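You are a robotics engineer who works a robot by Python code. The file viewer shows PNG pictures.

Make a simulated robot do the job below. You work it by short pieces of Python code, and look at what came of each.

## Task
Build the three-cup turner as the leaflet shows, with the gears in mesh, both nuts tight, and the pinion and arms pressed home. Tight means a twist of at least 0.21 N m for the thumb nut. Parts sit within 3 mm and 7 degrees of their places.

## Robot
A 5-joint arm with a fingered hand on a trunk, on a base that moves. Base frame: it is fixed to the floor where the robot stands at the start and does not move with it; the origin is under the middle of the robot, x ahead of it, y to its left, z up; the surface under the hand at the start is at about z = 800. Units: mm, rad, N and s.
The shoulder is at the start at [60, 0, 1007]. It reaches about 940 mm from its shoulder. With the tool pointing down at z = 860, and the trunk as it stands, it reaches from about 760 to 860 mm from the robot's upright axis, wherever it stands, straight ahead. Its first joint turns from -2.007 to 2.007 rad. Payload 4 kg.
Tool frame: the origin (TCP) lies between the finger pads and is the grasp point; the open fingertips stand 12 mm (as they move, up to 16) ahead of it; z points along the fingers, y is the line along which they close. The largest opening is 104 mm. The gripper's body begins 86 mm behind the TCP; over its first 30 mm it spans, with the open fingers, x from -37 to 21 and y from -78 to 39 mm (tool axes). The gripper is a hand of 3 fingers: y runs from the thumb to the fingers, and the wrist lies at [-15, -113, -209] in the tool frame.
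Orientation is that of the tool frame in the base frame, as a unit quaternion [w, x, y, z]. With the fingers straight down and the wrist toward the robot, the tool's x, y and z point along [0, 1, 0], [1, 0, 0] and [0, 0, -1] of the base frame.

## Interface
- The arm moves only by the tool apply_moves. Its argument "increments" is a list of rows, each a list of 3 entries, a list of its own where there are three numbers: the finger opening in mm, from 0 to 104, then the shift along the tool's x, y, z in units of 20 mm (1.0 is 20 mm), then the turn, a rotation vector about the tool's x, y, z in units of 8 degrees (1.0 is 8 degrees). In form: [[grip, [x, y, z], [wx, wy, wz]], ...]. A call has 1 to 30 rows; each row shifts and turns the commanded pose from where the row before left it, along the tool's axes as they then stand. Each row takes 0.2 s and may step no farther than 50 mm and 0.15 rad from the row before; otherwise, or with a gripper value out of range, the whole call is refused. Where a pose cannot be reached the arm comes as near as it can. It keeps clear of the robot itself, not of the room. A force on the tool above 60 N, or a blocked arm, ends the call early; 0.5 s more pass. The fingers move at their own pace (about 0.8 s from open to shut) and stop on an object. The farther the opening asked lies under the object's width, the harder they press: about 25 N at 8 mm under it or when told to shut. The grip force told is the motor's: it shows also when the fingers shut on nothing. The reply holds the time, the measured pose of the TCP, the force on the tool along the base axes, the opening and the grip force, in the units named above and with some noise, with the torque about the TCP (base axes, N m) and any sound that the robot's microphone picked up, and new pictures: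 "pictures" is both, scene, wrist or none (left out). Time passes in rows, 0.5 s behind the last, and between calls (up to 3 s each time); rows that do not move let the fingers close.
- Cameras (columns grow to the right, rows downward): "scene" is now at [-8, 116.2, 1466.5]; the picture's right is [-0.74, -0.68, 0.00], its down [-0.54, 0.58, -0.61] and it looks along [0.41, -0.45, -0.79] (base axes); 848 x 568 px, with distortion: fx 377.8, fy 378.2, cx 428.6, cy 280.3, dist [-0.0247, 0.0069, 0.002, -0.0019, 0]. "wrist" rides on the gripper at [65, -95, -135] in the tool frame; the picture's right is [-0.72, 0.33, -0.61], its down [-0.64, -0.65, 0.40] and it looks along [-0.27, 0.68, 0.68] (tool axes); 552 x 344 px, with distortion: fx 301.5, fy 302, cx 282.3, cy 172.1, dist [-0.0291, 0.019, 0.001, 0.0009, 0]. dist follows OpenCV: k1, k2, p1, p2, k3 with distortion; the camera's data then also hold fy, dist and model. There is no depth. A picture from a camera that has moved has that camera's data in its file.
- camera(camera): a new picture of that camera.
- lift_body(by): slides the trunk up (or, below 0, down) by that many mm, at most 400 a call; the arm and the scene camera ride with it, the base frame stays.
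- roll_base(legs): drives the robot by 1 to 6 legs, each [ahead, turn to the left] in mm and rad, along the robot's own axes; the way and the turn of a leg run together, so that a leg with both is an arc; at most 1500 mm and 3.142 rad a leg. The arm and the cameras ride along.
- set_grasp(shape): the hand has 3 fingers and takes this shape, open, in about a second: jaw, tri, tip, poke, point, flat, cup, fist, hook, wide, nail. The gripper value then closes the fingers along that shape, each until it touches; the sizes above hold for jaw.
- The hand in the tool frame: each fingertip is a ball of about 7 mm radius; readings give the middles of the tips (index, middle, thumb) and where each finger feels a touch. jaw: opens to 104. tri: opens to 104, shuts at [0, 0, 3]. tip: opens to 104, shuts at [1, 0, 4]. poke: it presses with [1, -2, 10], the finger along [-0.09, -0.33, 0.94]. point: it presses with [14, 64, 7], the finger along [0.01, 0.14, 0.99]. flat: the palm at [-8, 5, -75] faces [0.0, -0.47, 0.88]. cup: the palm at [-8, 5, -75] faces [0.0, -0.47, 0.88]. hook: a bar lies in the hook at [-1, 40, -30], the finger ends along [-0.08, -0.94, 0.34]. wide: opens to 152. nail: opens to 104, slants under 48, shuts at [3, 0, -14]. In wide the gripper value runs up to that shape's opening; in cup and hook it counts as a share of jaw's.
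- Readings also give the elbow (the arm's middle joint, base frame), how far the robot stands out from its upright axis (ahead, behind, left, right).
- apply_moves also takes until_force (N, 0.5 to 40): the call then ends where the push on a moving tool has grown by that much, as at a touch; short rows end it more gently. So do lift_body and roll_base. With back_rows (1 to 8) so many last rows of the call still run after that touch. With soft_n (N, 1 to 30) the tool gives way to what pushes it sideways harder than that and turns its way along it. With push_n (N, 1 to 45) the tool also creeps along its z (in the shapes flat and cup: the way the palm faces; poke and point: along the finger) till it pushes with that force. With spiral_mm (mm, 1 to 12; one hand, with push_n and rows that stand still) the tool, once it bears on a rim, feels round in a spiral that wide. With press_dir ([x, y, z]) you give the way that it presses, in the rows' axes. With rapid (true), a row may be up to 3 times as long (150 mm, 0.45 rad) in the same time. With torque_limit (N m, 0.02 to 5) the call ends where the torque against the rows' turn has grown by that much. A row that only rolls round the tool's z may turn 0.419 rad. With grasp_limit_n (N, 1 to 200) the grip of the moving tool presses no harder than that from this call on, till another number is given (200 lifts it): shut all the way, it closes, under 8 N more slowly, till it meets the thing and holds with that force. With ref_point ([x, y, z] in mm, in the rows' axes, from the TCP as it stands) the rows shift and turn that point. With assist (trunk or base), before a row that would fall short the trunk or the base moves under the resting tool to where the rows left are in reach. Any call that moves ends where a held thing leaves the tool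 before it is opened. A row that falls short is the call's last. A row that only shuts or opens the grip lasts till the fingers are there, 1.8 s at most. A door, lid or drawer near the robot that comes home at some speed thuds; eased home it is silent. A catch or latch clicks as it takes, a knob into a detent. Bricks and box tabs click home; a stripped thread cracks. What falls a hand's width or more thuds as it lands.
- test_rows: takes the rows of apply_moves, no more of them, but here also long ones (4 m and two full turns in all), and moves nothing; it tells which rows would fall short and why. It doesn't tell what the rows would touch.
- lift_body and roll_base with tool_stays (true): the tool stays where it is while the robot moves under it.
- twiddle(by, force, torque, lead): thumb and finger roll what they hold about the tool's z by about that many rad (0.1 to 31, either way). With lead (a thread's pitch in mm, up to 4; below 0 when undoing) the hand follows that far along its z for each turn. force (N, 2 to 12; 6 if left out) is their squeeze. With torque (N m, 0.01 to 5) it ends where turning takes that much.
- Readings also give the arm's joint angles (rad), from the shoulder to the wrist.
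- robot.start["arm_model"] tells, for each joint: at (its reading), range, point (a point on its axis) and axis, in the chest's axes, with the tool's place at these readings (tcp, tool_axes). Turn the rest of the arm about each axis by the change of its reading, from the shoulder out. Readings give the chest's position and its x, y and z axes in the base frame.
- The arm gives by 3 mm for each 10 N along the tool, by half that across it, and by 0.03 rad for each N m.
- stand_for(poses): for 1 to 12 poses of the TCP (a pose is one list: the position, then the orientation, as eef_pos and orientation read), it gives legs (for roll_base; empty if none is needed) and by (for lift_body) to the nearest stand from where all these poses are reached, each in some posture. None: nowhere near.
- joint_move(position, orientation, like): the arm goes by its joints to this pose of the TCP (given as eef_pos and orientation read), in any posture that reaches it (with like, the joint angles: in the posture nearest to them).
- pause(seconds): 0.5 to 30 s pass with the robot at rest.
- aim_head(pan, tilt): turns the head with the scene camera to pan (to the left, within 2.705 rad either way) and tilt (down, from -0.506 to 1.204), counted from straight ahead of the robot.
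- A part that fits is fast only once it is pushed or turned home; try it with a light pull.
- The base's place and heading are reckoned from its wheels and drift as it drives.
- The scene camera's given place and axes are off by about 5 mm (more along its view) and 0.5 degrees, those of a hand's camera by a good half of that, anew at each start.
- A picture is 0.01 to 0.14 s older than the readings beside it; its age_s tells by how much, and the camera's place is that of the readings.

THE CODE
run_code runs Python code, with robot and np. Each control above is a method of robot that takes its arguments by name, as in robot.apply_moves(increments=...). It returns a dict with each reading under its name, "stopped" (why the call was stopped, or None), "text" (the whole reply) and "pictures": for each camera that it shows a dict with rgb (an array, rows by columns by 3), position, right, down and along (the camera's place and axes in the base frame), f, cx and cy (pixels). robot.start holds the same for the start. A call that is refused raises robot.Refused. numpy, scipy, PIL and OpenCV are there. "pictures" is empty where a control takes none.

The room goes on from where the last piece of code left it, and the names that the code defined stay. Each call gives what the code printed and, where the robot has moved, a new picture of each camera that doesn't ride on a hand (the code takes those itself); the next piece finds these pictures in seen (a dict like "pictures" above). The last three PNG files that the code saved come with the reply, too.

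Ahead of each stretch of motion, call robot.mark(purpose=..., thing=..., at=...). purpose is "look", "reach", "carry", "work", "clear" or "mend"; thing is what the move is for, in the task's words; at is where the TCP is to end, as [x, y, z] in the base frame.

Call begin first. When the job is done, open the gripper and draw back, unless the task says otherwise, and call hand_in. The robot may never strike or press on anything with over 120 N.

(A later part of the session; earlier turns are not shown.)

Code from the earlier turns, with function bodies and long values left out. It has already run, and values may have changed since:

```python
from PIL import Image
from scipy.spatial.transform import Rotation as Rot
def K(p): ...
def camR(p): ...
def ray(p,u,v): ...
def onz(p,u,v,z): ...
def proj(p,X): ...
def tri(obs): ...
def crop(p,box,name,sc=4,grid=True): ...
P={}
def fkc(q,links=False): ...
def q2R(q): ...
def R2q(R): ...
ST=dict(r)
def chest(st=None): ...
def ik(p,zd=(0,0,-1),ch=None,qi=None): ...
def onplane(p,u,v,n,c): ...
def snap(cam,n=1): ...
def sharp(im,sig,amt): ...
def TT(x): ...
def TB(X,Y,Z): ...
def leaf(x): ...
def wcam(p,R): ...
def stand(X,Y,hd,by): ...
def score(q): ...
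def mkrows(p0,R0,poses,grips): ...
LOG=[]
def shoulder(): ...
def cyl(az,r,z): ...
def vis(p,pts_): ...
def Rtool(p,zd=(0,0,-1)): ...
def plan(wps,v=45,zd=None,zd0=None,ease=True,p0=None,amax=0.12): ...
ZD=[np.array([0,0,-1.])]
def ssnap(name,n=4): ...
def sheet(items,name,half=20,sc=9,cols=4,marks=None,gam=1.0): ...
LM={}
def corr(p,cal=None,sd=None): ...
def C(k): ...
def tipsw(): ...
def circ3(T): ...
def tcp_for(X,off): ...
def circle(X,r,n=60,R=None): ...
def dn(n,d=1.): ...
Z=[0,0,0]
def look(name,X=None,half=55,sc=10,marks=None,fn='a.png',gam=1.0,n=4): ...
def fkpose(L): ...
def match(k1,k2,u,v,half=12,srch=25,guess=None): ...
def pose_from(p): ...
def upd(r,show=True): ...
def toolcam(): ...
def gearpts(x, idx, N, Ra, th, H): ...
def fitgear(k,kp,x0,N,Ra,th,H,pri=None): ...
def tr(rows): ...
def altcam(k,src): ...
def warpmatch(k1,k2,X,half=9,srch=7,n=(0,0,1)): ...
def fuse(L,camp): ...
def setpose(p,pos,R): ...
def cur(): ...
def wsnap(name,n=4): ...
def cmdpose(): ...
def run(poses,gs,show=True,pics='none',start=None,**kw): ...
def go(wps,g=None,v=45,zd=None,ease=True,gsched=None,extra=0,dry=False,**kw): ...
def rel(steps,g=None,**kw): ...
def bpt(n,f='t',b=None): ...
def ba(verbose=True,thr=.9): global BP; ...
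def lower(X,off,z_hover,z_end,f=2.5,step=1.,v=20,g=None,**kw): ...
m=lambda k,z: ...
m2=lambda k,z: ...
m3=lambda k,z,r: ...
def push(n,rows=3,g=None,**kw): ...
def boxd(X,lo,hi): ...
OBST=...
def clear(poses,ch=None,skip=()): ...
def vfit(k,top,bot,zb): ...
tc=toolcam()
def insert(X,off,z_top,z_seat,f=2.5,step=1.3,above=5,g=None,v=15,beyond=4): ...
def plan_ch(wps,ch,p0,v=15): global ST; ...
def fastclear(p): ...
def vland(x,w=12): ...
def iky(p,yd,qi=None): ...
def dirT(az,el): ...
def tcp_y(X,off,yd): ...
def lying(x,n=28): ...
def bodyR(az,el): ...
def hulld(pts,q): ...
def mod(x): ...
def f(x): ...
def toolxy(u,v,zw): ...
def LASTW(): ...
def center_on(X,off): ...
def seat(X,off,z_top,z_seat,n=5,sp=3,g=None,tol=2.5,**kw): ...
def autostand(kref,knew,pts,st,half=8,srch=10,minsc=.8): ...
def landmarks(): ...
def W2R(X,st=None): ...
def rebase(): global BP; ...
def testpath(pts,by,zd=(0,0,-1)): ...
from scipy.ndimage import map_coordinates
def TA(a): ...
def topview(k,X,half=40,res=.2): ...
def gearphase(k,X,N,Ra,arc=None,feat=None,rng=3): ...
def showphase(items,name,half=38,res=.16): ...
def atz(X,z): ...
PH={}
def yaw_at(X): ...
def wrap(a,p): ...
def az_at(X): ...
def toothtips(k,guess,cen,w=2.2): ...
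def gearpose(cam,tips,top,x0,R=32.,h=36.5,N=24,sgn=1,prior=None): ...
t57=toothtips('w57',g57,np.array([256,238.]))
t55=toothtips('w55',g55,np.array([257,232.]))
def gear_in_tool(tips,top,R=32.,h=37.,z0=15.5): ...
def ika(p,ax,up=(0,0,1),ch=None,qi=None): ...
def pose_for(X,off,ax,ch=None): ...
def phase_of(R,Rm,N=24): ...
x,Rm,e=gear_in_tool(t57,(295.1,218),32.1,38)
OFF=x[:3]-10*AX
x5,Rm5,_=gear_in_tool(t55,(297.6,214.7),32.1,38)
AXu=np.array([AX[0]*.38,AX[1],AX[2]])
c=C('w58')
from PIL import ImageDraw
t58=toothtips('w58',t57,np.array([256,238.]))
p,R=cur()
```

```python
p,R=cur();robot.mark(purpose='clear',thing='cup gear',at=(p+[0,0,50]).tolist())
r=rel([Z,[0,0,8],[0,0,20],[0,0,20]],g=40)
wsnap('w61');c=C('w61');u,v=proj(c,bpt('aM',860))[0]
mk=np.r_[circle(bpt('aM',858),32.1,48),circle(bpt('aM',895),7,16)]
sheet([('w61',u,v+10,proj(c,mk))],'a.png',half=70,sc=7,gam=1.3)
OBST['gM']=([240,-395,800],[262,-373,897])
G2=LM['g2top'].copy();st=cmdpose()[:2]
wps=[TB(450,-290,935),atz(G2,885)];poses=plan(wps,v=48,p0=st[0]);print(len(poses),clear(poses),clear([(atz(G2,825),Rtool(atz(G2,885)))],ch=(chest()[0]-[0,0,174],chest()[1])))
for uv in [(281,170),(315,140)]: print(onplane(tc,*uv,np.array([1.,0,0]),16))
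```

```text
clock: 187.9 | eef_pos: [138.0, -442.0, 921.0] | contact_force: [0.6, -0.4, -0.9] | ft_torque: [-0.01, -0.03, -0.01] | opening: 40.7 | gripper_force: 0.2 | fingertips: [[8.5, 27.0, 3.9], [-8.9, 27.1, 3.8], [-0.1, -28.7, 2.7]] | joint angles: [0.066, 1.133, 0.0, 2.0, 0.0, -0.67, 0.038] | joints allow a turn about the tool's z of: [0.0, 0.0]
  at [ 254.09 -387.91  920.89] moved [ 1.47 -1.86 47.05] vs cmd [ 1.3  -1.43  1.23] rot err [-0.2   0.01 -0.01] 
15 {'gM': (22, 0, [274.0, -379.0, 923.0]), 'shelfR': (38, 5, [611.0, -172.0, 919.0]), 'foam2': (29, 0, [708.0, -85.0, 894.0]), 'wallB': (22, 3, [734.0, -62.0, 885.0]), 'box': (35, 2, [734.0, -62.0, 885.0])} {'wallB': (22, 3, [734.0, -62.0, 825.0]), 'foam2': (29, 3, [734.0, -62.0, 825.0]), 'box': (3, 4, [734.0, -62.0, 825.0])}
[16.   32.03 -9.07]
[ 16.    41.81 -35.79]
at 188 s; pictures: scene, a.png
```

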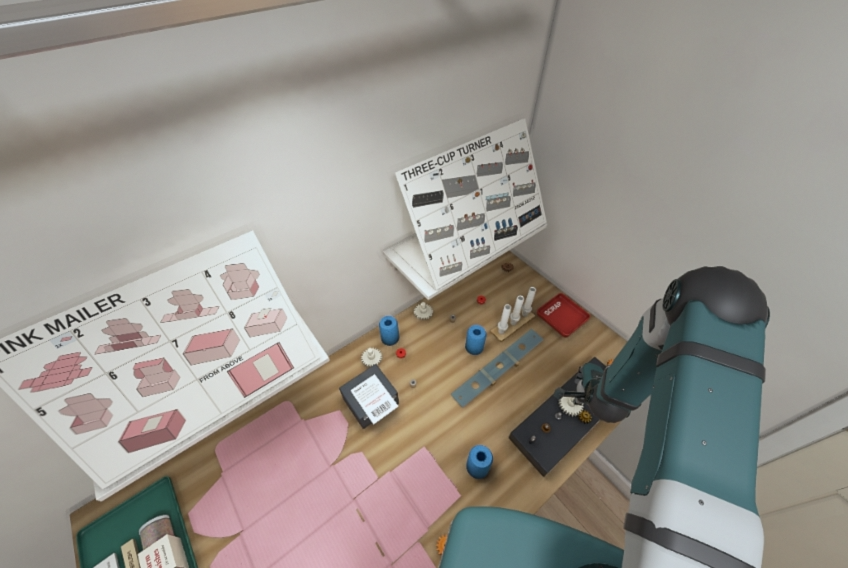

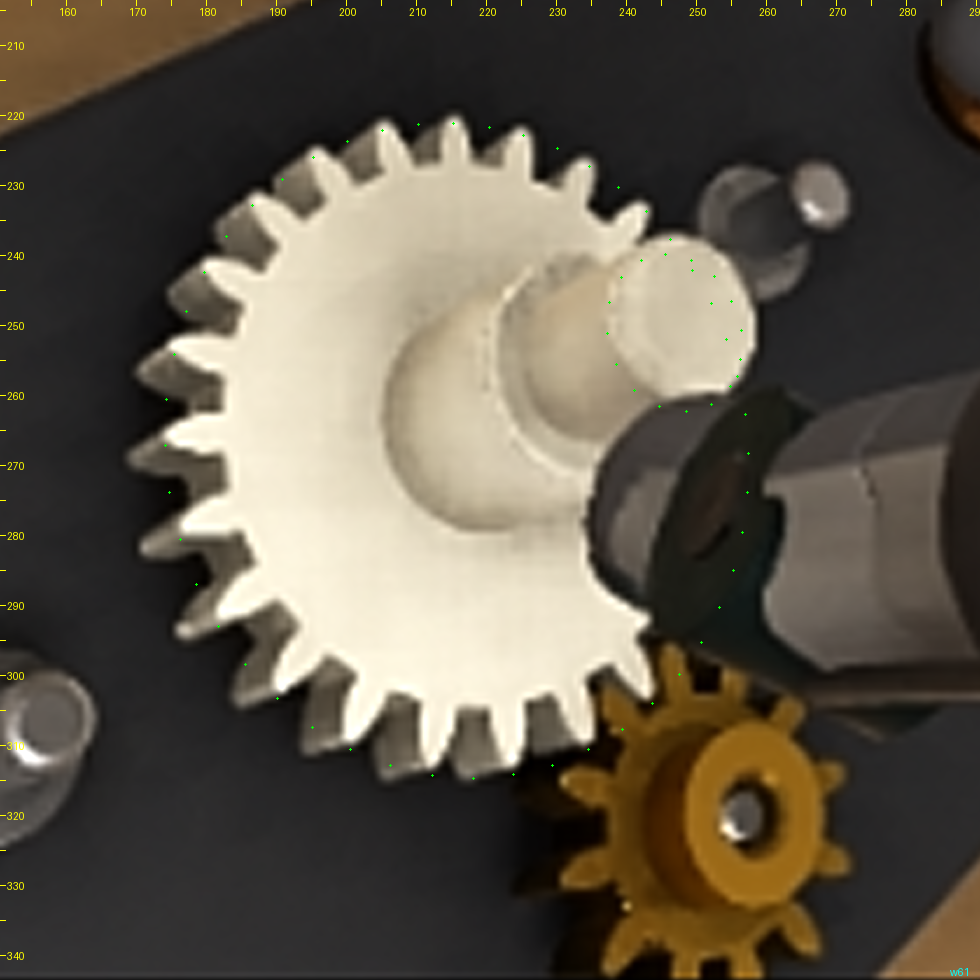

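```python
ph,Xc,sc=gearphase('w61',bpt('aM',858),24,32.1,arc=(-30,180));print(ph,TT(Xc),sc);PH['gM']=ph
robot.mark(purpose='reach',thing='cup gear',at=atz(G2,825).tolist())
r=go(wps,v=48,g=40,extra=1)
wsnap('w62')
r=robot.lift_body(by=-174,tool_stays=True);upd(r);print(TT(cur()[0]),chest()[0])
wsnap('w63');ssnap('s13')
Image.fromarray(P['w63']['rgb']).resize((1104,688),Image.LANCZOS).save('a.png')
```

```text
1.0476397120127565 [ 251.96 -383.99  858.  ] 110.57357262403578
clock: 191.3 | eef_pos: [690.2, -260.5, 884.3] | contact_force: [0.3, 0.9, -0.2] | ft_torque: [0.03, 0.01, 0.01] | opening: 40.6 | gripper_force: 0.0 | fingertips: [[8.5, 27.0, 3.9], [-8.9, 27.1, 3.8], [0.1, -28.0, 2.4]] | joint angles: [-0.878, 1.574, 0.0, 0.827, 0.0, 0.094, 0.002] | joints allow a turn about the tool's z of: [0.0, 0.0]
  at [734.6  -62.85 885.39] moved [480.51 325.06 -35.51] vs cmd [ 0.94 -0.71  0.39] rot err [-0.    0.08  0.1 ] 
clock: 193.2 | eef_pos: [689.7, -260.1, 886.3] | contact_force: [0.4, -0.2, 0.9] | ft_torque: [0.01, -0.01, -0.02] | opening: 40.6 | gripper_force: 0.3 | fingertips: [[8.5, 27.0, 3.9], [-8.9, 27.1, 3.8], [0.1, -28.0, 2.4]] | joint angles: [-0.878, 1.571, 0.0, 0.834, 0.0, 0.089, 0.003] | out of reach, approached as far as the arm can: row 1
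[734.05 -62.53 886.07] [  15.7   88.3 1370.2]
at 193 s; pictures: scene, a.png
```

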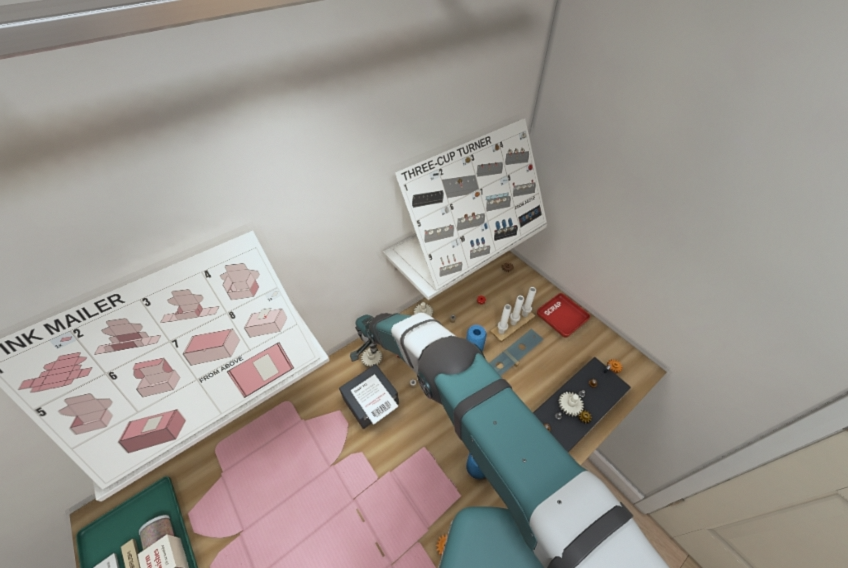

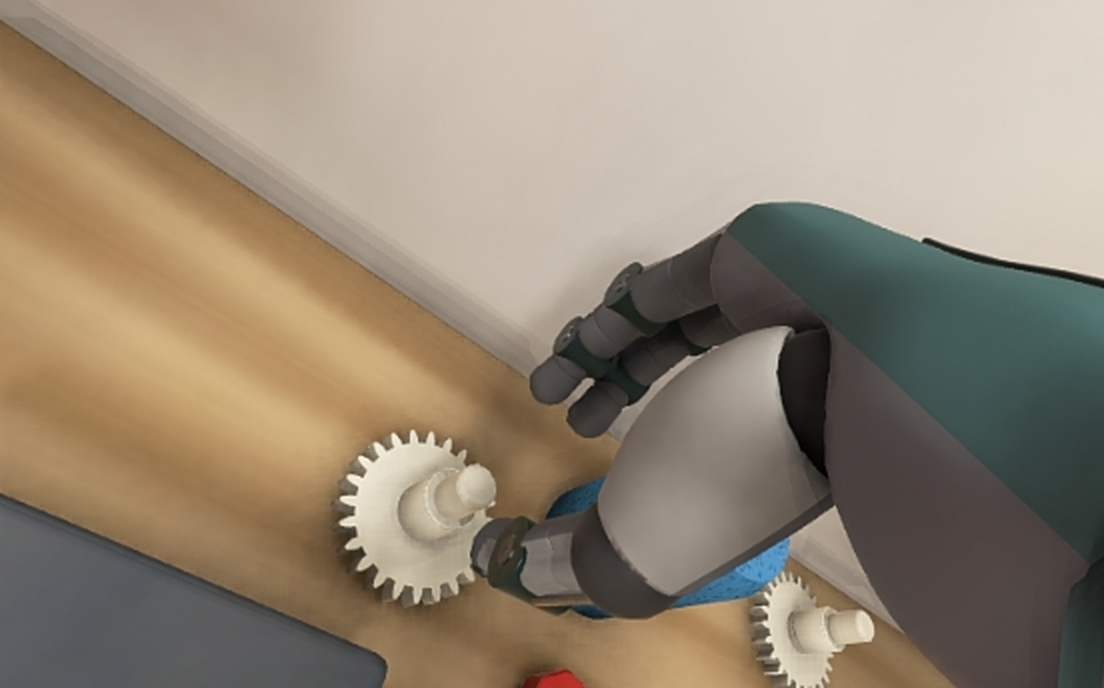

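```python
print(r['text'])
pc,Rc_,_=cmdpose();print(TT(pc),np.degrees(Rot.from_matrix(Rtool(pc).T@Rc_).as_rotvec()))
print(robot.test_rows(increments=[[40,Z,Z]])['text'][:400])
print(robot.test_rows(increments=[[40,[0,0,3],Z]])['text'][:400])
c=C('w63');ph,Xc,sc=gearphase('w63',atz(G2,809.7),24,32.1,arc=(-30,210),rng=4);print(ph,TT(Xc),sc,TT(G2))
print('box corner',TT(onz(c,193,330,872)),'wall foot',TT(onz(c,100,75,799.7)),TT(onz(c,260,187,799.7)),TT(onz(c,450,315,799.7)))
u,v=proj(c,atz(LM['g1top'],825))[0];sheet([('w63',u,v),('w63',215,255)],'a.png',half=45,sc=7)
```

```text
clock: 193.2
eef_pos: [689.7, -260.1, 886.3]
orientation: [0.0, 0.844, 0.536, 0.001]
contact_force: [0.4, -0.2, 0.9]
ft_torque: [0.01, -0.01, -0.02]
opening: 40.6
gripper_force: 0.3
shape: tri
fingertips: [[8.5, 27.0, 3.9], [-8.9, 27.1, 3.8], [0.1, -28.0, 2.4]]
joint angles: [-0.878, 1.571, 0.0, 0.834, 0.0, 0.089, 0.003]
elbow: [340.0, -111.7, 1331.1]
out of reach, approached as far as the arm can: row 1
trunk travel left (down, up): [-883.0, 107.0]
robot x, y, heading: [18.1, 88.9, -1.319]
stands out: [561.0, 286.0, 615.0, 326.0]
chest position: [15.7, 88.3, 1370.2]
chest axes: [[0.2527, -0.9675, 0.0], [0.9675, 0.2527, -0.0003], [0.0003, 0.0, 1.0]]
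head pan, tilt: [0.351, 0.848]
[734.37 -62.72 885.8 ] [-0.13  0.1   0.14]
every row is in reach
fingertips at the last pose, as now bent (base frame): [[718.0, -264.0, 882.0], [710.0, -280.0, 882.0], [664.0, -249.0, 883.0]]
every row is in reach
fingertips at the last pose, as now bent (base frame): [[718.0, -264.0, 822.0], [710.0, -280.0, 822.0], [664.0, -249.0, 823.0]]
1.8068542710535282 [735.6  -61.05 809.7 ] 100.36575865368717 [733.65 -62.14 846.  ]
box corner [675.19 -42.7  872.  ] wall foot [830.24  79.3  799.7 ] [822.81 -86.1  799.7 ] [ 814.2  -423.63  799.7 ]
at 193 s; pictures: scene, a.png
```

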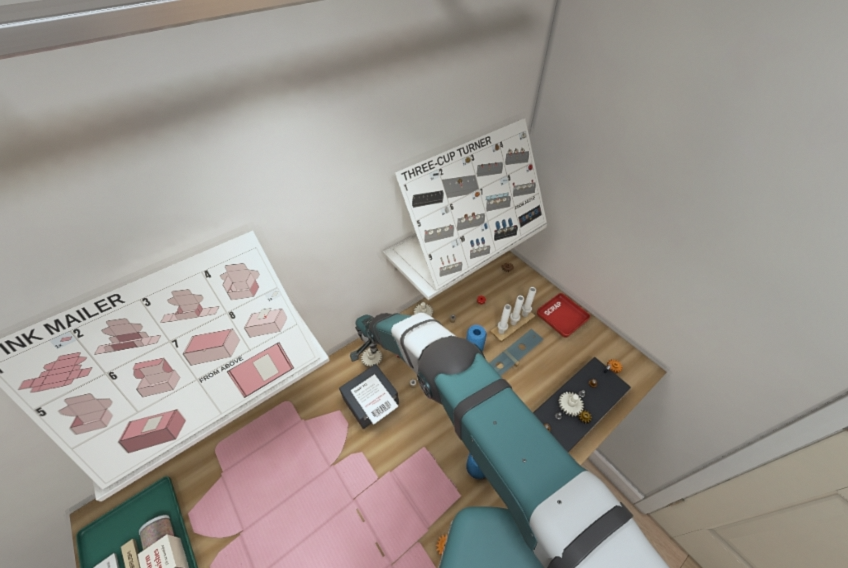

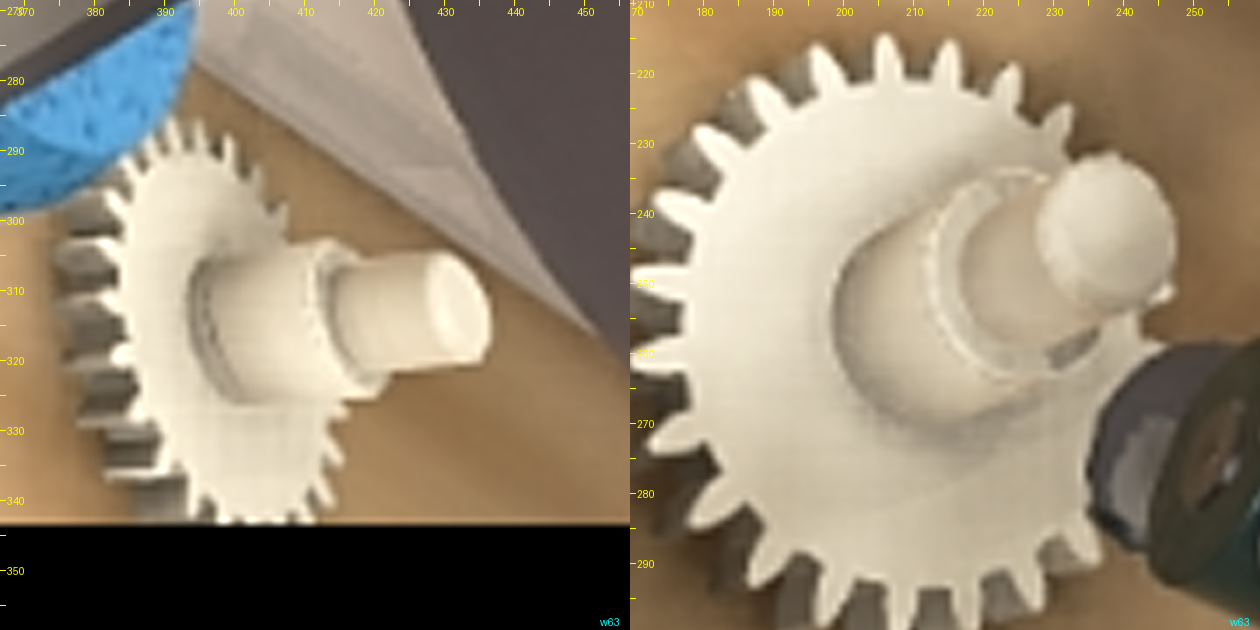

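```python
G2=atz(Xc,821.7);GOFF2=np.array([.5,-1.5,3.6])
r=robot.lift_body(by=-42);upd(r);print(TT(cur()[0]),chest()[0])
t_=tcp_for(G2,GOFF2);r=go([t_],v=9,g=36,extra=1)
wsnap('w64');c=C('w64');u,v=proj(c,G2)[0]
mk=np.r_[circle(atz(G2,846.8),7,24),circle(atz(G2,828),10.5,24),circle(atz(G2,809.7),32.1,48),tipsw()]
sheet([('w64',u,v,proj(c,mk))],'a.png',half=70,sc=7,gam=1.5)
t64=toothtips('w64',t55+(proj(c,atz(G2,809.7))[0]-proj(tc,x5[:3])[0]),np.array([257,235.]))
ph,Xc,sc=gearphase('w64',atz(G2,809.7),24,32.1,arc=(20,170),rng=3);p,R=cur();print(ph,TT(Xc),R.T@(Xc-p))
```

```text
clock: 194.3 | eef_pos: [689.0, -261.7, 844.2] | contact_force: [-0.1, -0.1, 0.2] | ft_torque: [-0.02, 0.02, -0.01] | opening: 40.6 | gripper_force: 0.1 | fingertips: [[8.5, 27.0, 3.9], [-8.9, 27.1, 3.8], [0.1, -28.0, 2.4]] | joint angles: [-0.878, 1.573, 0.0, 0.833, 0.0, 0.089, 0.002]
[733.86 -63.47 843.76] [  15.7   88.3 1328.6]
clock: 195.6 | eef_pos: [695.2, -260.0, 825.5] | contact_force: [-0.1, 0.4, -0.4] | ft_torque: [0.01, 0.03, 0.03] | opening: 36.3 | gripper_force: 0.1 | fingertips: [[9.4, 25.2, 5.0], [-9.3, 25.1, 4.4], [0.1, -25.9, 3.1]] | joint angles: [-0.881, 1.653, 0.0, 0.719, 0.0, 0.122, 0.005] | joints allow a turn about the tool's z of: [0.0, 0.0]
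  at [738.52 -61.39 825.88] moved [  4.66   2.08 -17.88] vs cmd [1.52 0.39 0.58] rot err [-0.08  0.17  0.18] 
2.209258074291445 [736.33 -60.99 809.7 ] [-0.   -2.25 16.17]
at 196 s; pictures: scene, a.png
```

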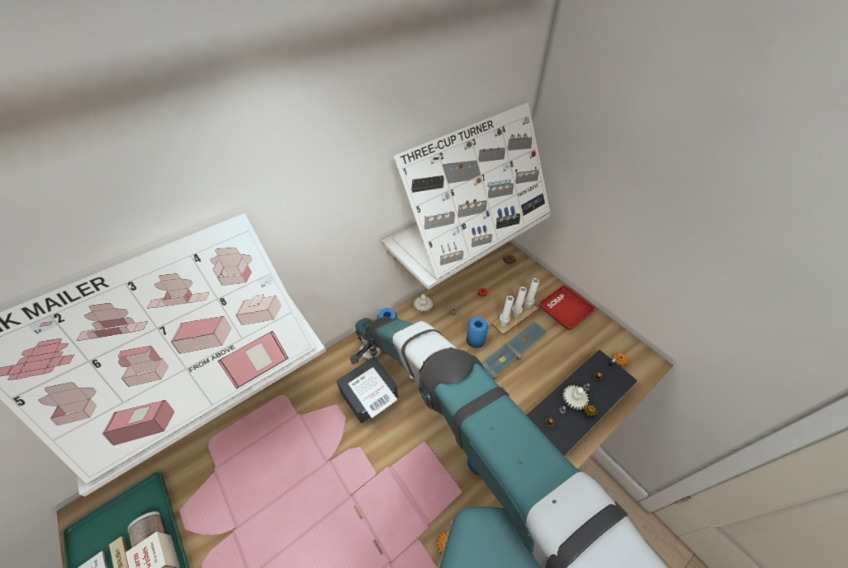

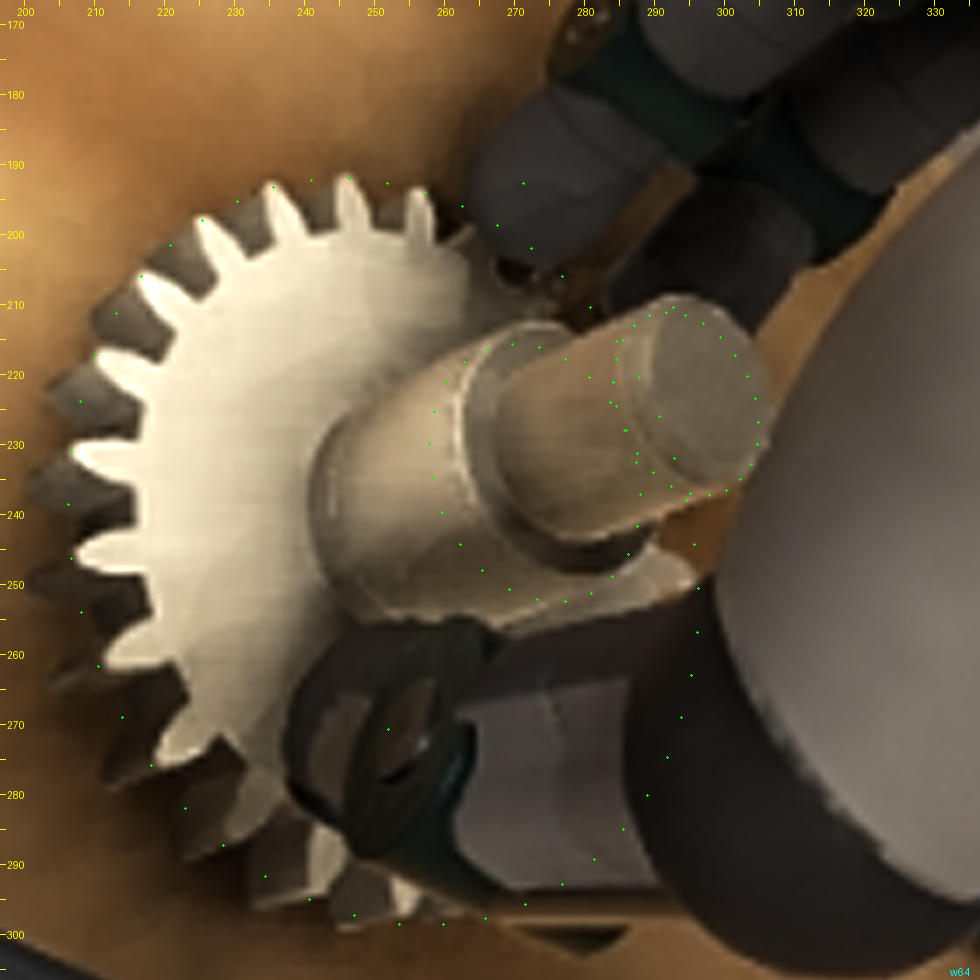

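```python
r=rel([Z,Z,Z],g=0,grasp_limit_n=10);print(ST['touch'])
wsnap('w65')
sheet([('w65',265,230)],'a.png',half=70,sc=6,gam=1.3)
```

```text
clock: 197.3 | eef_pos: [695.1, -260.0, 825.7] | contact_force: [0.0, -0.7, 0.2] | mean force: [-0.13, 0.36, 0.39] | ft_torque: [-0.02, -0.04, 0.02] | opening: 15.1 | gripper_force: 6.8 | fingertips: [[7.5, 14.5, 4.6], [-9.5, 12.8, 3.8], [0.4, -17.5, 3.4]] | touch: [[4.6, 8.6, 4.3], [-6.0, 8.3, 3.2], [0.1, -11.5, 3.2]] | joint angles: [-0.881, 1.651, 0.0, 0.721, 0.0, 0.12, 0.005] | joints allow a turn about the tool's z of: [0.0, 0.0]
  at [738.72 -61.44 826.47] moved [ 0.2  -0.05  0.59] vs cmd [1.61 0.45 1.1 ] rot err [-0.15  0.17  0.18] 
[[4.6, 8.6, 4.3], [-6.0, 8.3, 3.2], [0.1, -11.5, 3.2]]
at 197 s; pictures: scene, a.png
```

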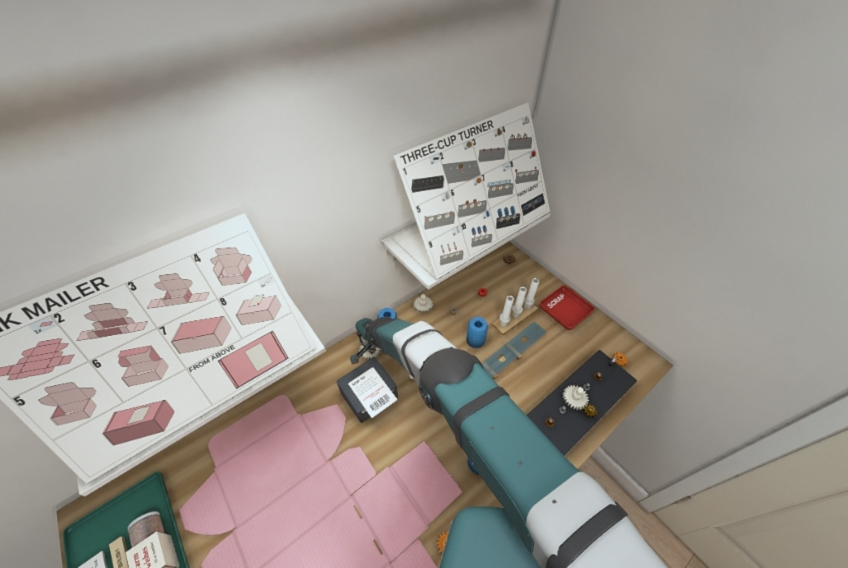

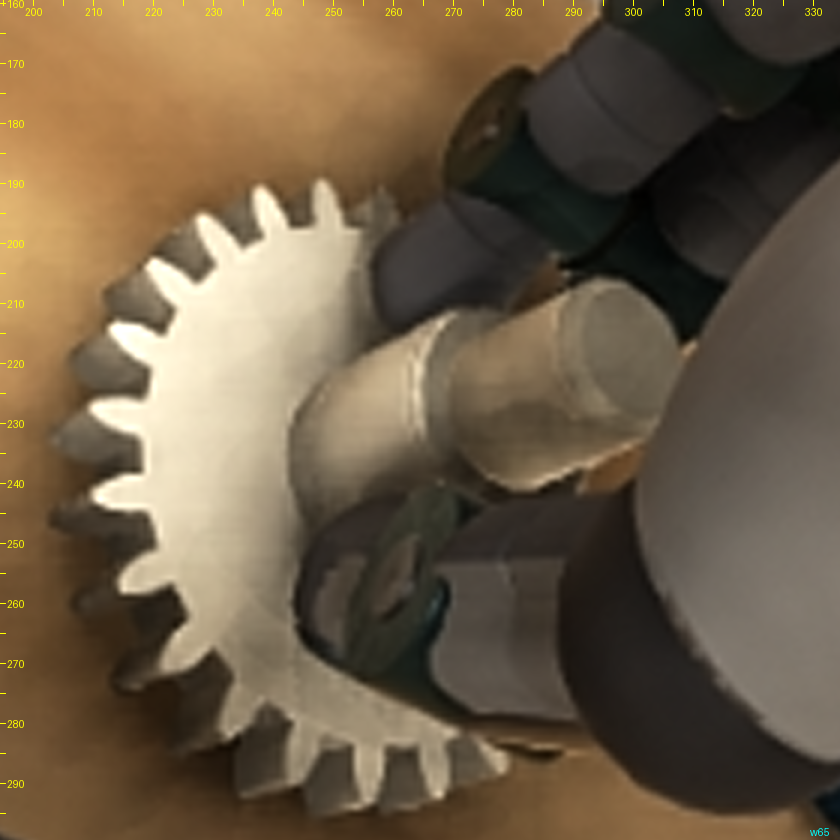

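```python
def gtips(k,x0,Rm0,n=10,cam=None):
    """find the visible tooth tips of a held gear from a pose guess: scan the phase, then refine"""
    cam=cam or tc;im=P[k]['f32'].mean(2);best=None
    a0=np.arange(n)*2*np.pi/24
    for d in np.radians(np.arange(-7.5,7.5,.5)):
        def ring(r,da): a=a0+d+da;return proj(cam,x0+np.c_[r*np.cos(a),r*np.sin(a),0*a]@Rm0.T)
        s=sum((map_coordinates(im,ring(r,0)[:,::-1].T,order=1)-map_coordinates(im,ring(r,np.pi/24)[:,::-1].T,order=1)).mean() for r in (28.5,30))
        if best is None or s>best[0]: best=(s,ring(32.1,0))
    return toothtips(k,best[1],proj(cam,x0)[0])
wsnap('w65');t65=gtips('w65',x[:3]+[-.8,1.5,.5],Rm5)
sheet([('w65',255,235,t65)],'a.png',half=60,sc=6,gam=1.3);sheet([('w65',297,218)],'b.png',half=20,sc=14)
xx,Rm2,e=gear_in_tool(t65,(297.2,219.2),32.1,38);print(xx[:3],np.degrees(Rm2[:2,2]),e)
for n in ('aL','aR'):
    p,R=pose_for(bpt(n,865),xx[:3]-10*Rm2[:,2],Rm2[:,2]);print(n,TT(p),phase_of(R,Rm2),'tool-down',phase_of(Rtool(p),Rm2))
```

```text
[-0.84  1.   19.07] [-1.13  2.07] 0.6830132847116822
aL [ 253.62 -281.36  894.  ] 0.7781149251568102 tool-down -0.7694618000967992
aR [ 248.55 -481.89  894.  ] 3.9593304207979045 tool-down 2.4609229704581352
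at 197 s; pictures: a.png, b.png
```

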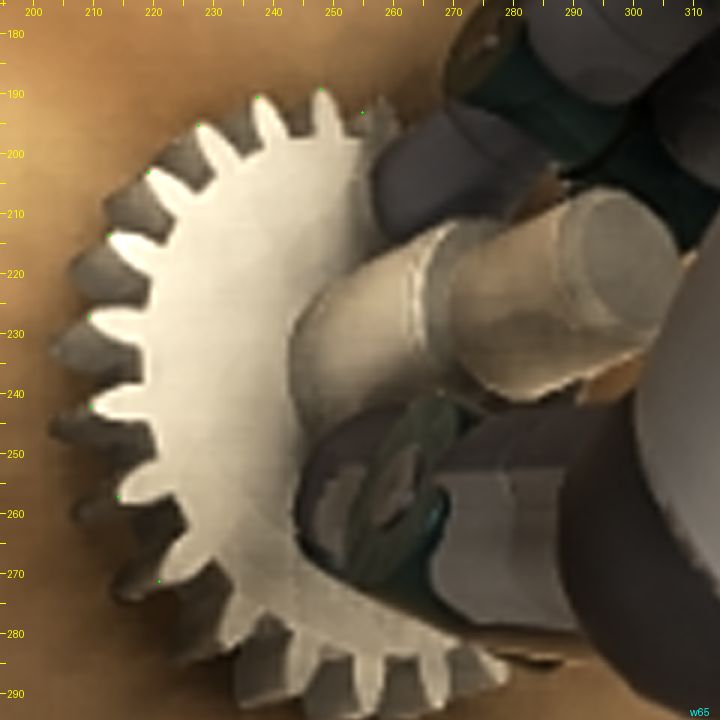

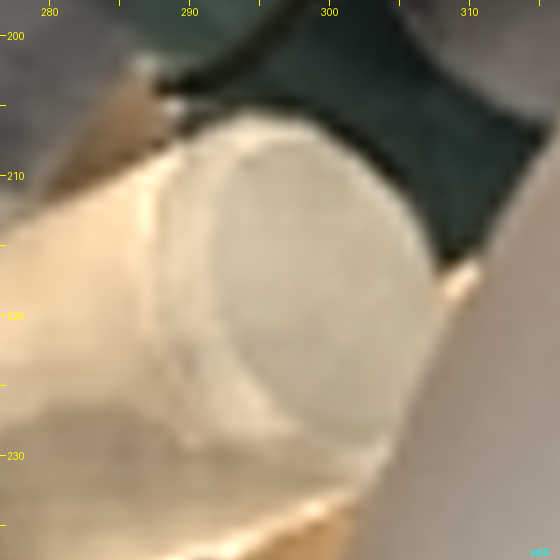

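```python
xx,Rm2,e=gear_in_tool(t65[1:],(297.7,219.3),32.1,38);print(xx[:3],np.degrees(Rm2[:2,2]),e)
AX=Rm2[:,2];OFF=xx[:3]-10*AX
p,R=pose_for(bpt('aL',935),OFF,AX);print(TT(p),phase_of(R,Rm2))
st=cmdpose()[:2];wps=[st[0]+[0,0,60],TB(690,-85,935),TB(480,-200,962),p];poses=plan(wps,v=45,zd=R[:,2],p0=st[0]);print(len(poses),clear(poses),[TT(a).round().tolist() for a,b in poses[:7]])
robot.mark(purpose='carry',thing='cup gear',at=pose_for(bpt('aL',848),OFF,AX)[0].tolist())
r=rel([[0,0,4],[0,0,10]]);print(ST['touch'],ST['gripper_force'])
r=go(wps,v=45,zd=R[:,2]);print(ST['touch'])
r=robot.lift_body(by=-64);upd(r);print(TT(cur()[0]),chest()[0])
wsnap('w66');c=C('w66')
def show(k,mk=None,fn='a.png'):
    im=Image.fromarray(P[k]['rgb']).resize((1104,688) if P[k]['cam']=='wrist' else (1696,1136),Image.LANCZOS);d=ImageDraw.Draw(im)
    if mk is not None:
        for u,v in proj(C(k),np.array(mk)): d.ellipse([2*u-1,2*v-1,2*u+2,2*v+2],fill=(0,255,0))
    im.save(fn)
show('w66',[bpt(n) for n in ('aL','iL','sL')]+[bpt('aM',896),bpt('m',864.8)])
```

```text
[-0.61  0.28 17.03] [0.01 0.76] 0.17001734179485023
[ 253.83 -282.67  962.02] -0.9654989981947022
16 {'wallB': (19, 3, [737.0, -62.0, 847.0]), 'foam2': (33, 3, [737.0, -62.0, 847.0]), 'box': (13, 2, [737.0, -62.0, 847.0]), 'shelfR': (32, 5, [603.0, -136.0, 953.0])} [[737.0, -62.0, 847.0], [736.0, -62.0, 890.0], [712.0, -74.0, 923.0], [677.0, -93.0, 939.0], [640.0, -114.0, 947.0], [603.0, -136.0, 953.0], [565.0, -156.0, 958.0]]
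clock: 198.2 | eef_pos: [692.4, -259.6, 839.6] | contact_force: [-0.1, 0.5, -0.4] | ft_torque: [-0.02, -0.03, 0.01] | opening: 15.6 | gripper_force: 7.6 | fingertips: [[8.0, 13.3, 4.0], [-7.7, 12.3, 4.4], [0.4, -17.5, 3.4]] | touch: [[5.3, 8.5, 4.2], [-5.9, 8.0, 4.0], [-0.6, -11.8, 1.9]] | joint angles: [-0.881, 1.595, 0.0, 0.799, 0.0, 0.098, 0.005] | joints allow a turn about the tool's z of: [0.0, 0.0]
  at [736.33 -61.06 839.36] moved [-2.39  0.38 12.9 ] vs cmd [-0.68  0.72  0.1 ] rot err [-0.2  0.2  0.2] 
[[5.3, 8.5, 4.2], [-5.9, 8.0, 4.0], [-0.6, -11.8, 1.9]] 7.6
clock: 201.6 | eef_pos: [246.0, -335.9, 962.9] | contact_force: [1.0, -0.5, -1.0] | ft_torque: [0.03, 0.01, 0.0] | opening: 0.0 | gripper_force: 0.3 | fingertips: [[9.0, 6.6, 4.1], [-9.1, 5.4, 4.2], [0.2, -9.0, 2.9]] | joint angles: [-0.232, 0.846, 0.0, 2.318, 0.0, -0.686, 0.009] | joints allow a turn about the tool's z of: [0.0, 0.0] | heard: thud | stopped in row 15: the held thing left the tool; the commanded pose is now the measured one
  at [ 328.54 -257.92  962.96] moved [-407.79 -196.86  123.59] vs cmd [74.71 24.75  0.94] rot err [-0.19  0.36 -9.6 ] STOP
Traceback (most recent call last):
  File "code112", line 7, in <module>
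    r=go(wps,v=45,zd=R[:,2]);print(ST['touch'])
                                   ~~^^^^^^^^^
KeyError: 'touch'
at 202 s; pictures: scene
```

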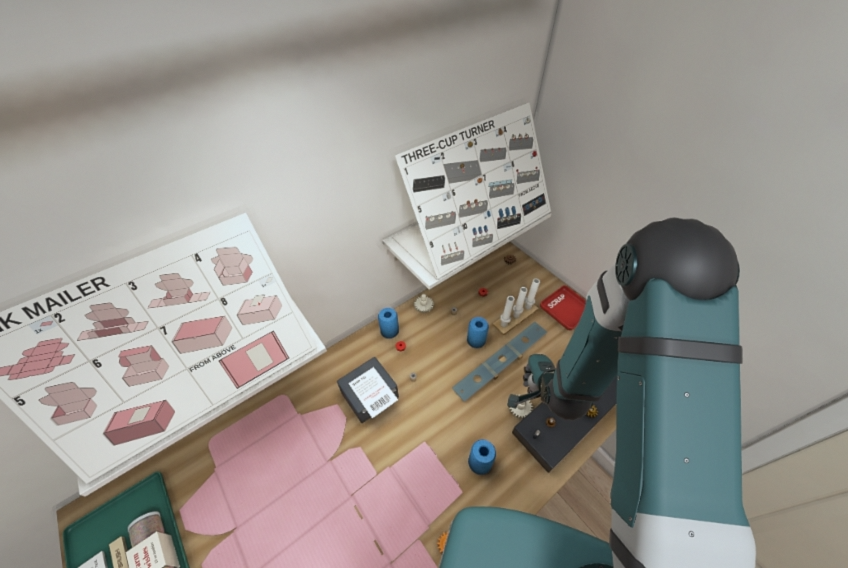

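```python
def show(k,mk=None,fn='a.png'):
    im=Image.fromarray(P[k]['rgb']).resize((1104,688) if P[k]['cam']=='wrist' else (1696,1136),Image.LANCZOS);d=ImageDraw.Draw(im)
    if mk is not None:
        for u,v in proj(C(k),np.array(mk)): d.ellipse([2*u-1,2*v-1,2*u+2,2*v+2],fill=(0,255,0))
    im.save(fn)
ZD[0]=cur()[1][:,2]
wsnap('w66');ssnap('s14');show('w66');sheet([('s14',520,400)],'b.png',half=60,sc=8)
```

```text
at 202 s; pictures: a.png, b.png
```

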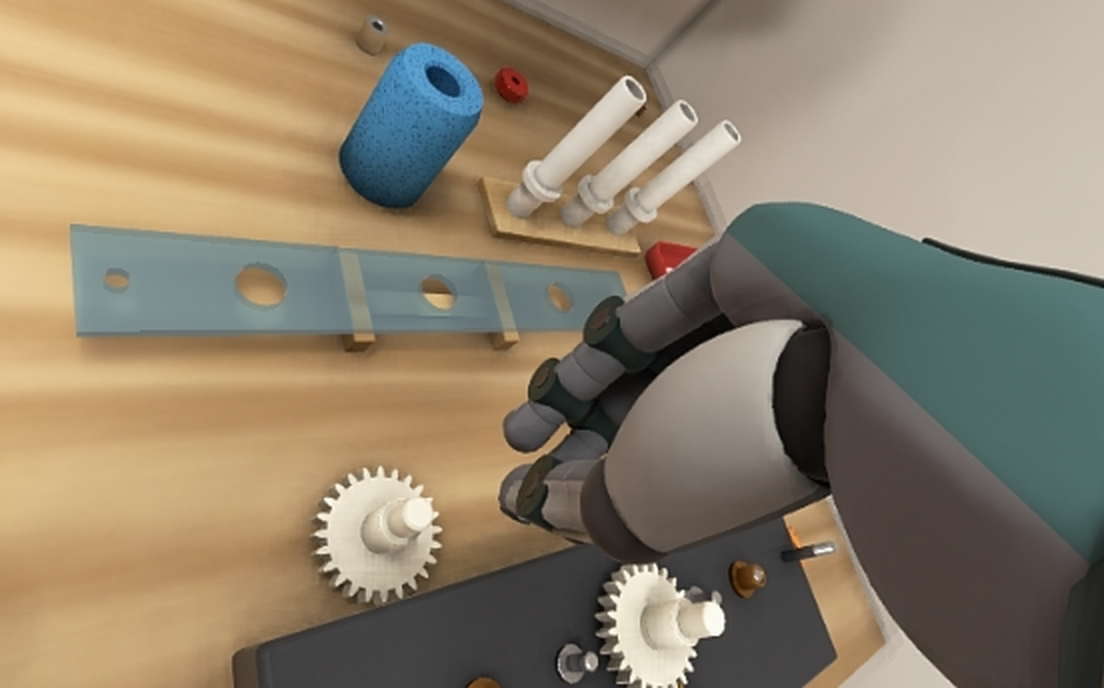

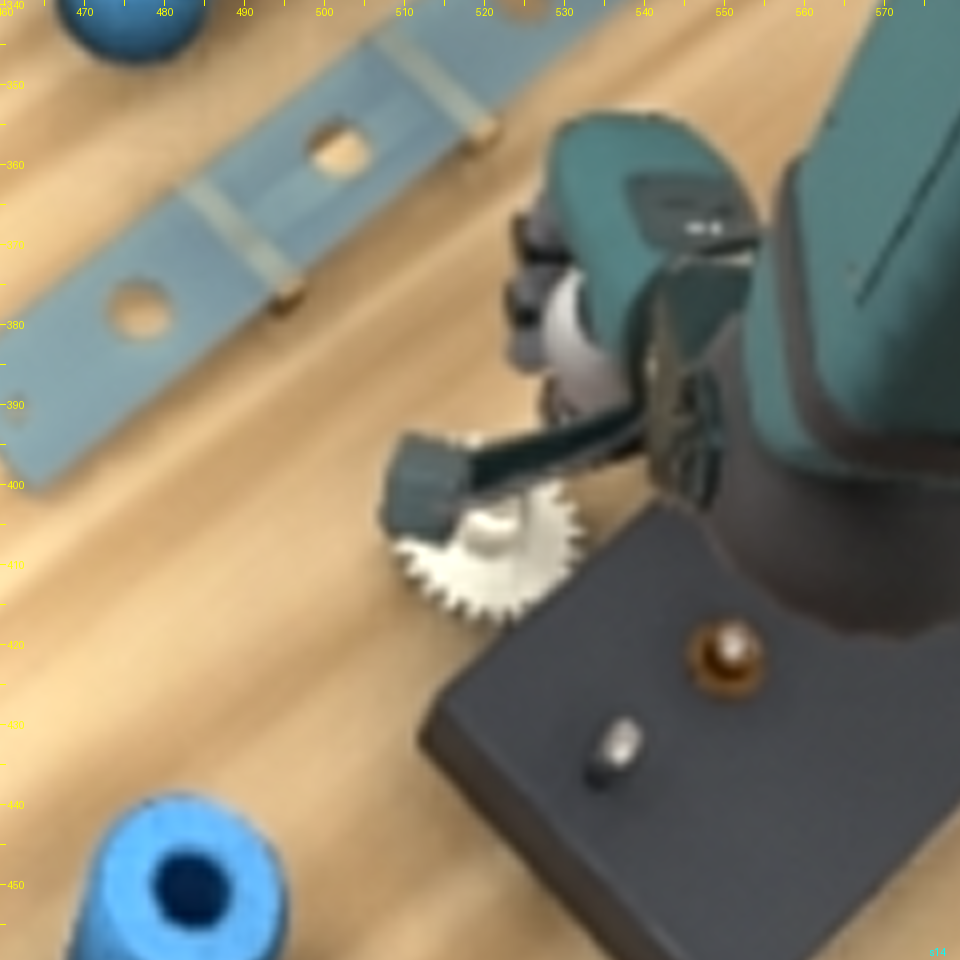

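```python
for L in LOG:
    print(L.get('clock'),L.get('shape'),'op',L.get('opening'),'F',L.get('gripper_force'),'z',L.get('eef_pos',[0,0,0]),L.get('heard',''),L.get('touch','') ) if L.get('gripper_force',0)>1.5 or L.get('heard') else None
c=C('w66');Xg=onz(c,188.5,267,809.7);ph,Xc,sc=gearphase('w66',Xg,24,32.1,arc=(-90,210),rng=3);print(ph,TT(Xc),sc,TT(onz(c,207.5,257.5,846.8)))
u,v=proj(c,atz(Xc,820))[0]
mk=np.r_[circle(atz(Xc,846.8),7,24),circle(atz(Xc,828),10.5,24),circle(atz(Xc,809.7),32.1,48)]
sheet([('w66',u,v,proj(c,mk))],'a.png',half=45,sc=10,gam=1.5)
```

```text
22.2 tri op 18.9 F 12.0 z [540.6, -457.1, 820.3]  [[9.2, 16.0, 11.4], [-6.5, 14.6, 11.0], [3.2, -16.1, 10.9]]
34.9 nail op 15.4 F 6.5 z [545.1, -457.1, 801.0]  [[5.4, 9.8, -12.2], None, [0.8, -8.7, -13.7]]
36.4 nail op 12.2 F 5.7 z [546.8, -458.5, 837.3]  [[2.5, 8.4, -14.5], None, [2.4, -7.1, -15.7]]
39.5 nail op 12.2 F 5.8 z [548.2, -456.3, 835.9]  [[3.3, 7.7, -13.4], None, [1.9, -6.7, -15.2]]
41.3 nail op 12.7 F 6.2 z [415.5, -371.7, 852.6]  [[3.3, 8.2, -12.6], None, [1.8, -8.2, -14.6]]
43.2 nail op 12.7 F 5.7 z [415.4, -372.8, 962.1]  [[3.3, 8.3, -13.0], None, [2.2, -8.5, -15.1]]
45.3 nail op 12.7 F 6.3 z [149.0, -407.2, 912.5]  [[2.8, 8.9, -13.1], None, [2.7, -7.9, -15.3]]
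46.9 nail op 12.7 F 5.9 z [89.0, -429.5, 910.5]  [[3.2, 7.9, -13.2], None, [3.0, -7.8, -14.9]]
48.2 nail op 12.9 F 6.4 z [88.6, -427.2, 866.2]  [[3.1, 8.2, -11.0], None, [2.3, -10.4, -12.5]]
49.1 nail op 12.2 F 5.6 z [88.9, -427.5, 867.2]  [[2.5, 8.6, -12.6], None, [2.1, -8.9, -12.8]]
55.2 nail op 11.7 F 9.9 z [91.7, -423.6, 850.6] snap [[2.1, 7.2, -11.0], None, [2.3, -9.6, -13.3]]
56.7 nail op 10.5 F 10.3 z [91.9, -423.5, 853.6]  [[4.1, 6.9, -11.3], None, [1.9, -7.6, -12.0]]
70.7 tri op 9.8 F 4.1 z [716.0, -65.7, 813.4]  [[3.3, 4.3, 3.3], [-4.0, 8.9, 10.9], [-0.5, -7.7, 5.5]]
72.2 tri op 7.5 F 6.5 z [701.8, -63.0, 836.3]  [[3.1, 4.0, 3.1], [-4.7, 9.0, 11.0], [-0.8, -7.0, 5.1]]
76.3 tri op 6.0 F 9.1 z [139.9, -436.4, 895.7]  [[2.8, 3.7, 4.7], [-7.3, 6.7, 4.2], [-0.8, -5.7, 3.8]]
78.9 tri op 5.3 F 8.7 z [139.7, -437.1, 873.7]  [[3.4, 4.3, 5.4], [-5.9, 7.1, 4.9], [-2.8, -5.8, 2.9]]
83.7 tri op 4.7 F 8.8 z [139.8, -436.7, 860.3]  [[3.4, 3.8, 4.8], [-6.5, 6.4, 5.1], [-1.3, -6.1, 2.7]]
96.0 tri op 6.6 F 9.0 z [532.0, -719.3, 814.7]  [[7.0, 6.2, 3.3], [-5.0, 8.8, 10.7], [-0.6, -5.4, 4.5]]
97.5 tri op 5.2 F 5.9 z [522.8, -703.3, 829.4]  [[6.7, 7.5, 4.3], [-4.0, 6.0, 3.6], [-0.4, -4.4, 3.3]]
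100.6 tri op 0.1 F 7.5 z [229.0, -533.0, 929.3] thud 
102.0 tri op 0.1 F 8.7 z [228.8, -531.3, 929.1]  
111.8 tip op 7.3 F 3.1 z [265.7, -574.2, 814.6]  [[0.9, 7.3, 2.3], None, [0.4, -7.5, 1.6]]
114.0 tip op 7.3 F 2.7 z [234.6, -515.0, 823.9]  [[1.4, 6.8, 2.0], None, [0.8, -7.3, 2.0]]
116.3 tip op 7.4 F 2.7 z [236.2, -516.7, 817.2]  [[2.4, 7.9, 4.3], None, [1.3, -7.9, 1.2]]
129.4 nail op 8.4 F 3.4 z [243.2, -550.6, 797.9]  [[4.1, 6.5, -13.0], None, [5.5, -8.1, -15.2]]
130.6 nail op 7.6 F 3.1 z [243.2, -552.0, 825.6]  [[4.0, 5.9, -13.1], None, [5.2, -7.8, -15.1]]
131.8 nail op 8.1 F 3.1 z [244.0, -550.9, 797.9]  [[4.0, 5.7, -13.1], None, [4.1, -8.6, -15.2]]
135.0 nail op 9.9 F 6.1 z [248.2, -548.8, 796.4]  [[3.6, 6.4, -13.3], None, [2.5, -7.8, -15.1]]
136.2 nail op 8.6 F 6.4 z [247.9, -549.2, 828.1]  [[2.6, 5.9, -12.7], None, [3.1, -7.4, -14.5]]
138.0 nail op 8.5 F 5.9 z [105.2, -534.3, 879.8]  [[3.8, 6.4, -12.4], None, [2.5, -7.1, -13.7]]
140.8 nail op 8.5 F 6.1 z [105.9, -535.5, 855.7]  [[2.8, 5.3, -12.5], None, [2.3, -7.5, -13.5]]
145.6 nail op 9.2 F 6.2 z [106.2, -533.6, 842.2]  [[2.1, 5.7, -10.7], None, [2.3, -8.1, -13.7]]
158.8 nail op 9.4 F 6.3 z [186.6, -89.9, 796.6]  [[3.0, 6.3, -12.1], None, [4.3, -8.0, -15.0]]
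159.9 nail op 8.8 F 6.1 z [186.7, -89.9, 819.9]  [[3.5, 5.8, -13.2], None, [3.9, -9.0, -15.2]]
162.4 nail op 8.5 F 6.3 z [163.8, -341.6, 877.4]  [[2.5, 5.5, -14.0], None, [3.6, -8.4, -15.0]]
165.3 nail op 8.6 F 5.9 z [164.0, -343.1, 855.7]  [[3.1, 6.4, -13.7], None, [4.2, -8.1, -13.0]]
169.4 nail op 8.5 F 6.2 z [164.5, -343.8, 842.2]  [[3.3, 5.8, -10.4], None, [3.3, -8.6, -15.3]]
177.3 tri op 14.9 F 5.6 z [413.9, -212.4, 824.0]  [None, [-4.9, 4.9, 4.1], [-0.4, -15.0, 2.9]]
179.0 tri op 13.2 F 9.9 z [413.5, -214.2, 890.0]  [[6.3, 7.2, 3.6], [-4.4, 5.9, 3.0], [-0.2, -12.5, 3.8]]
181.9 tri op 12.1 F 10.3 z [136.7, -439.4, 892.6]  [[6.9, 7.0, 3.5], [-6.2, 6.0, 4.0], [-1.6, -12.2, 2.9]]
184.8 tri op 11.2 F 10.2 z [137.5, -440.6, 876.3]  [[6.9, 6.9, 4.2], [-4.8, 5.1, 4.2], [0.7, -13.9, 2.7]]
185.8 tri op 11.4 F 10.2 z [137.2, -441.5, 874.0]  [[7.3, 6.2, 3.5], [-4.9, 4.7, 3.5], [0.3, -13.9, 2.8]]
197.3 tri op 15.1 F 6.8 z [695.1, -260.0, 825.7]  [[4.6, 8.6, 4.3], [-6.0, 8.3, 3.2], [0.1, -11.5, 3.2]]
198.2 tri op 15.6 F 7.6 z [692.4, -259.6, 839.6]  [[5.3, 8.5, 4.2], [-5.9, 8.0, 4.0], [-0.6, -11.8, 1.9]]
201.6 tri op 0.0 F 0.3 z [246.0, -335.9, 962.9] thud 
3.3607223389469003 [ 336.16 -276.26  809.7 ] 93.43821613136254 [ 335.34 -275.71  846.8 ]
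at 202 s; pictures: a.png
```

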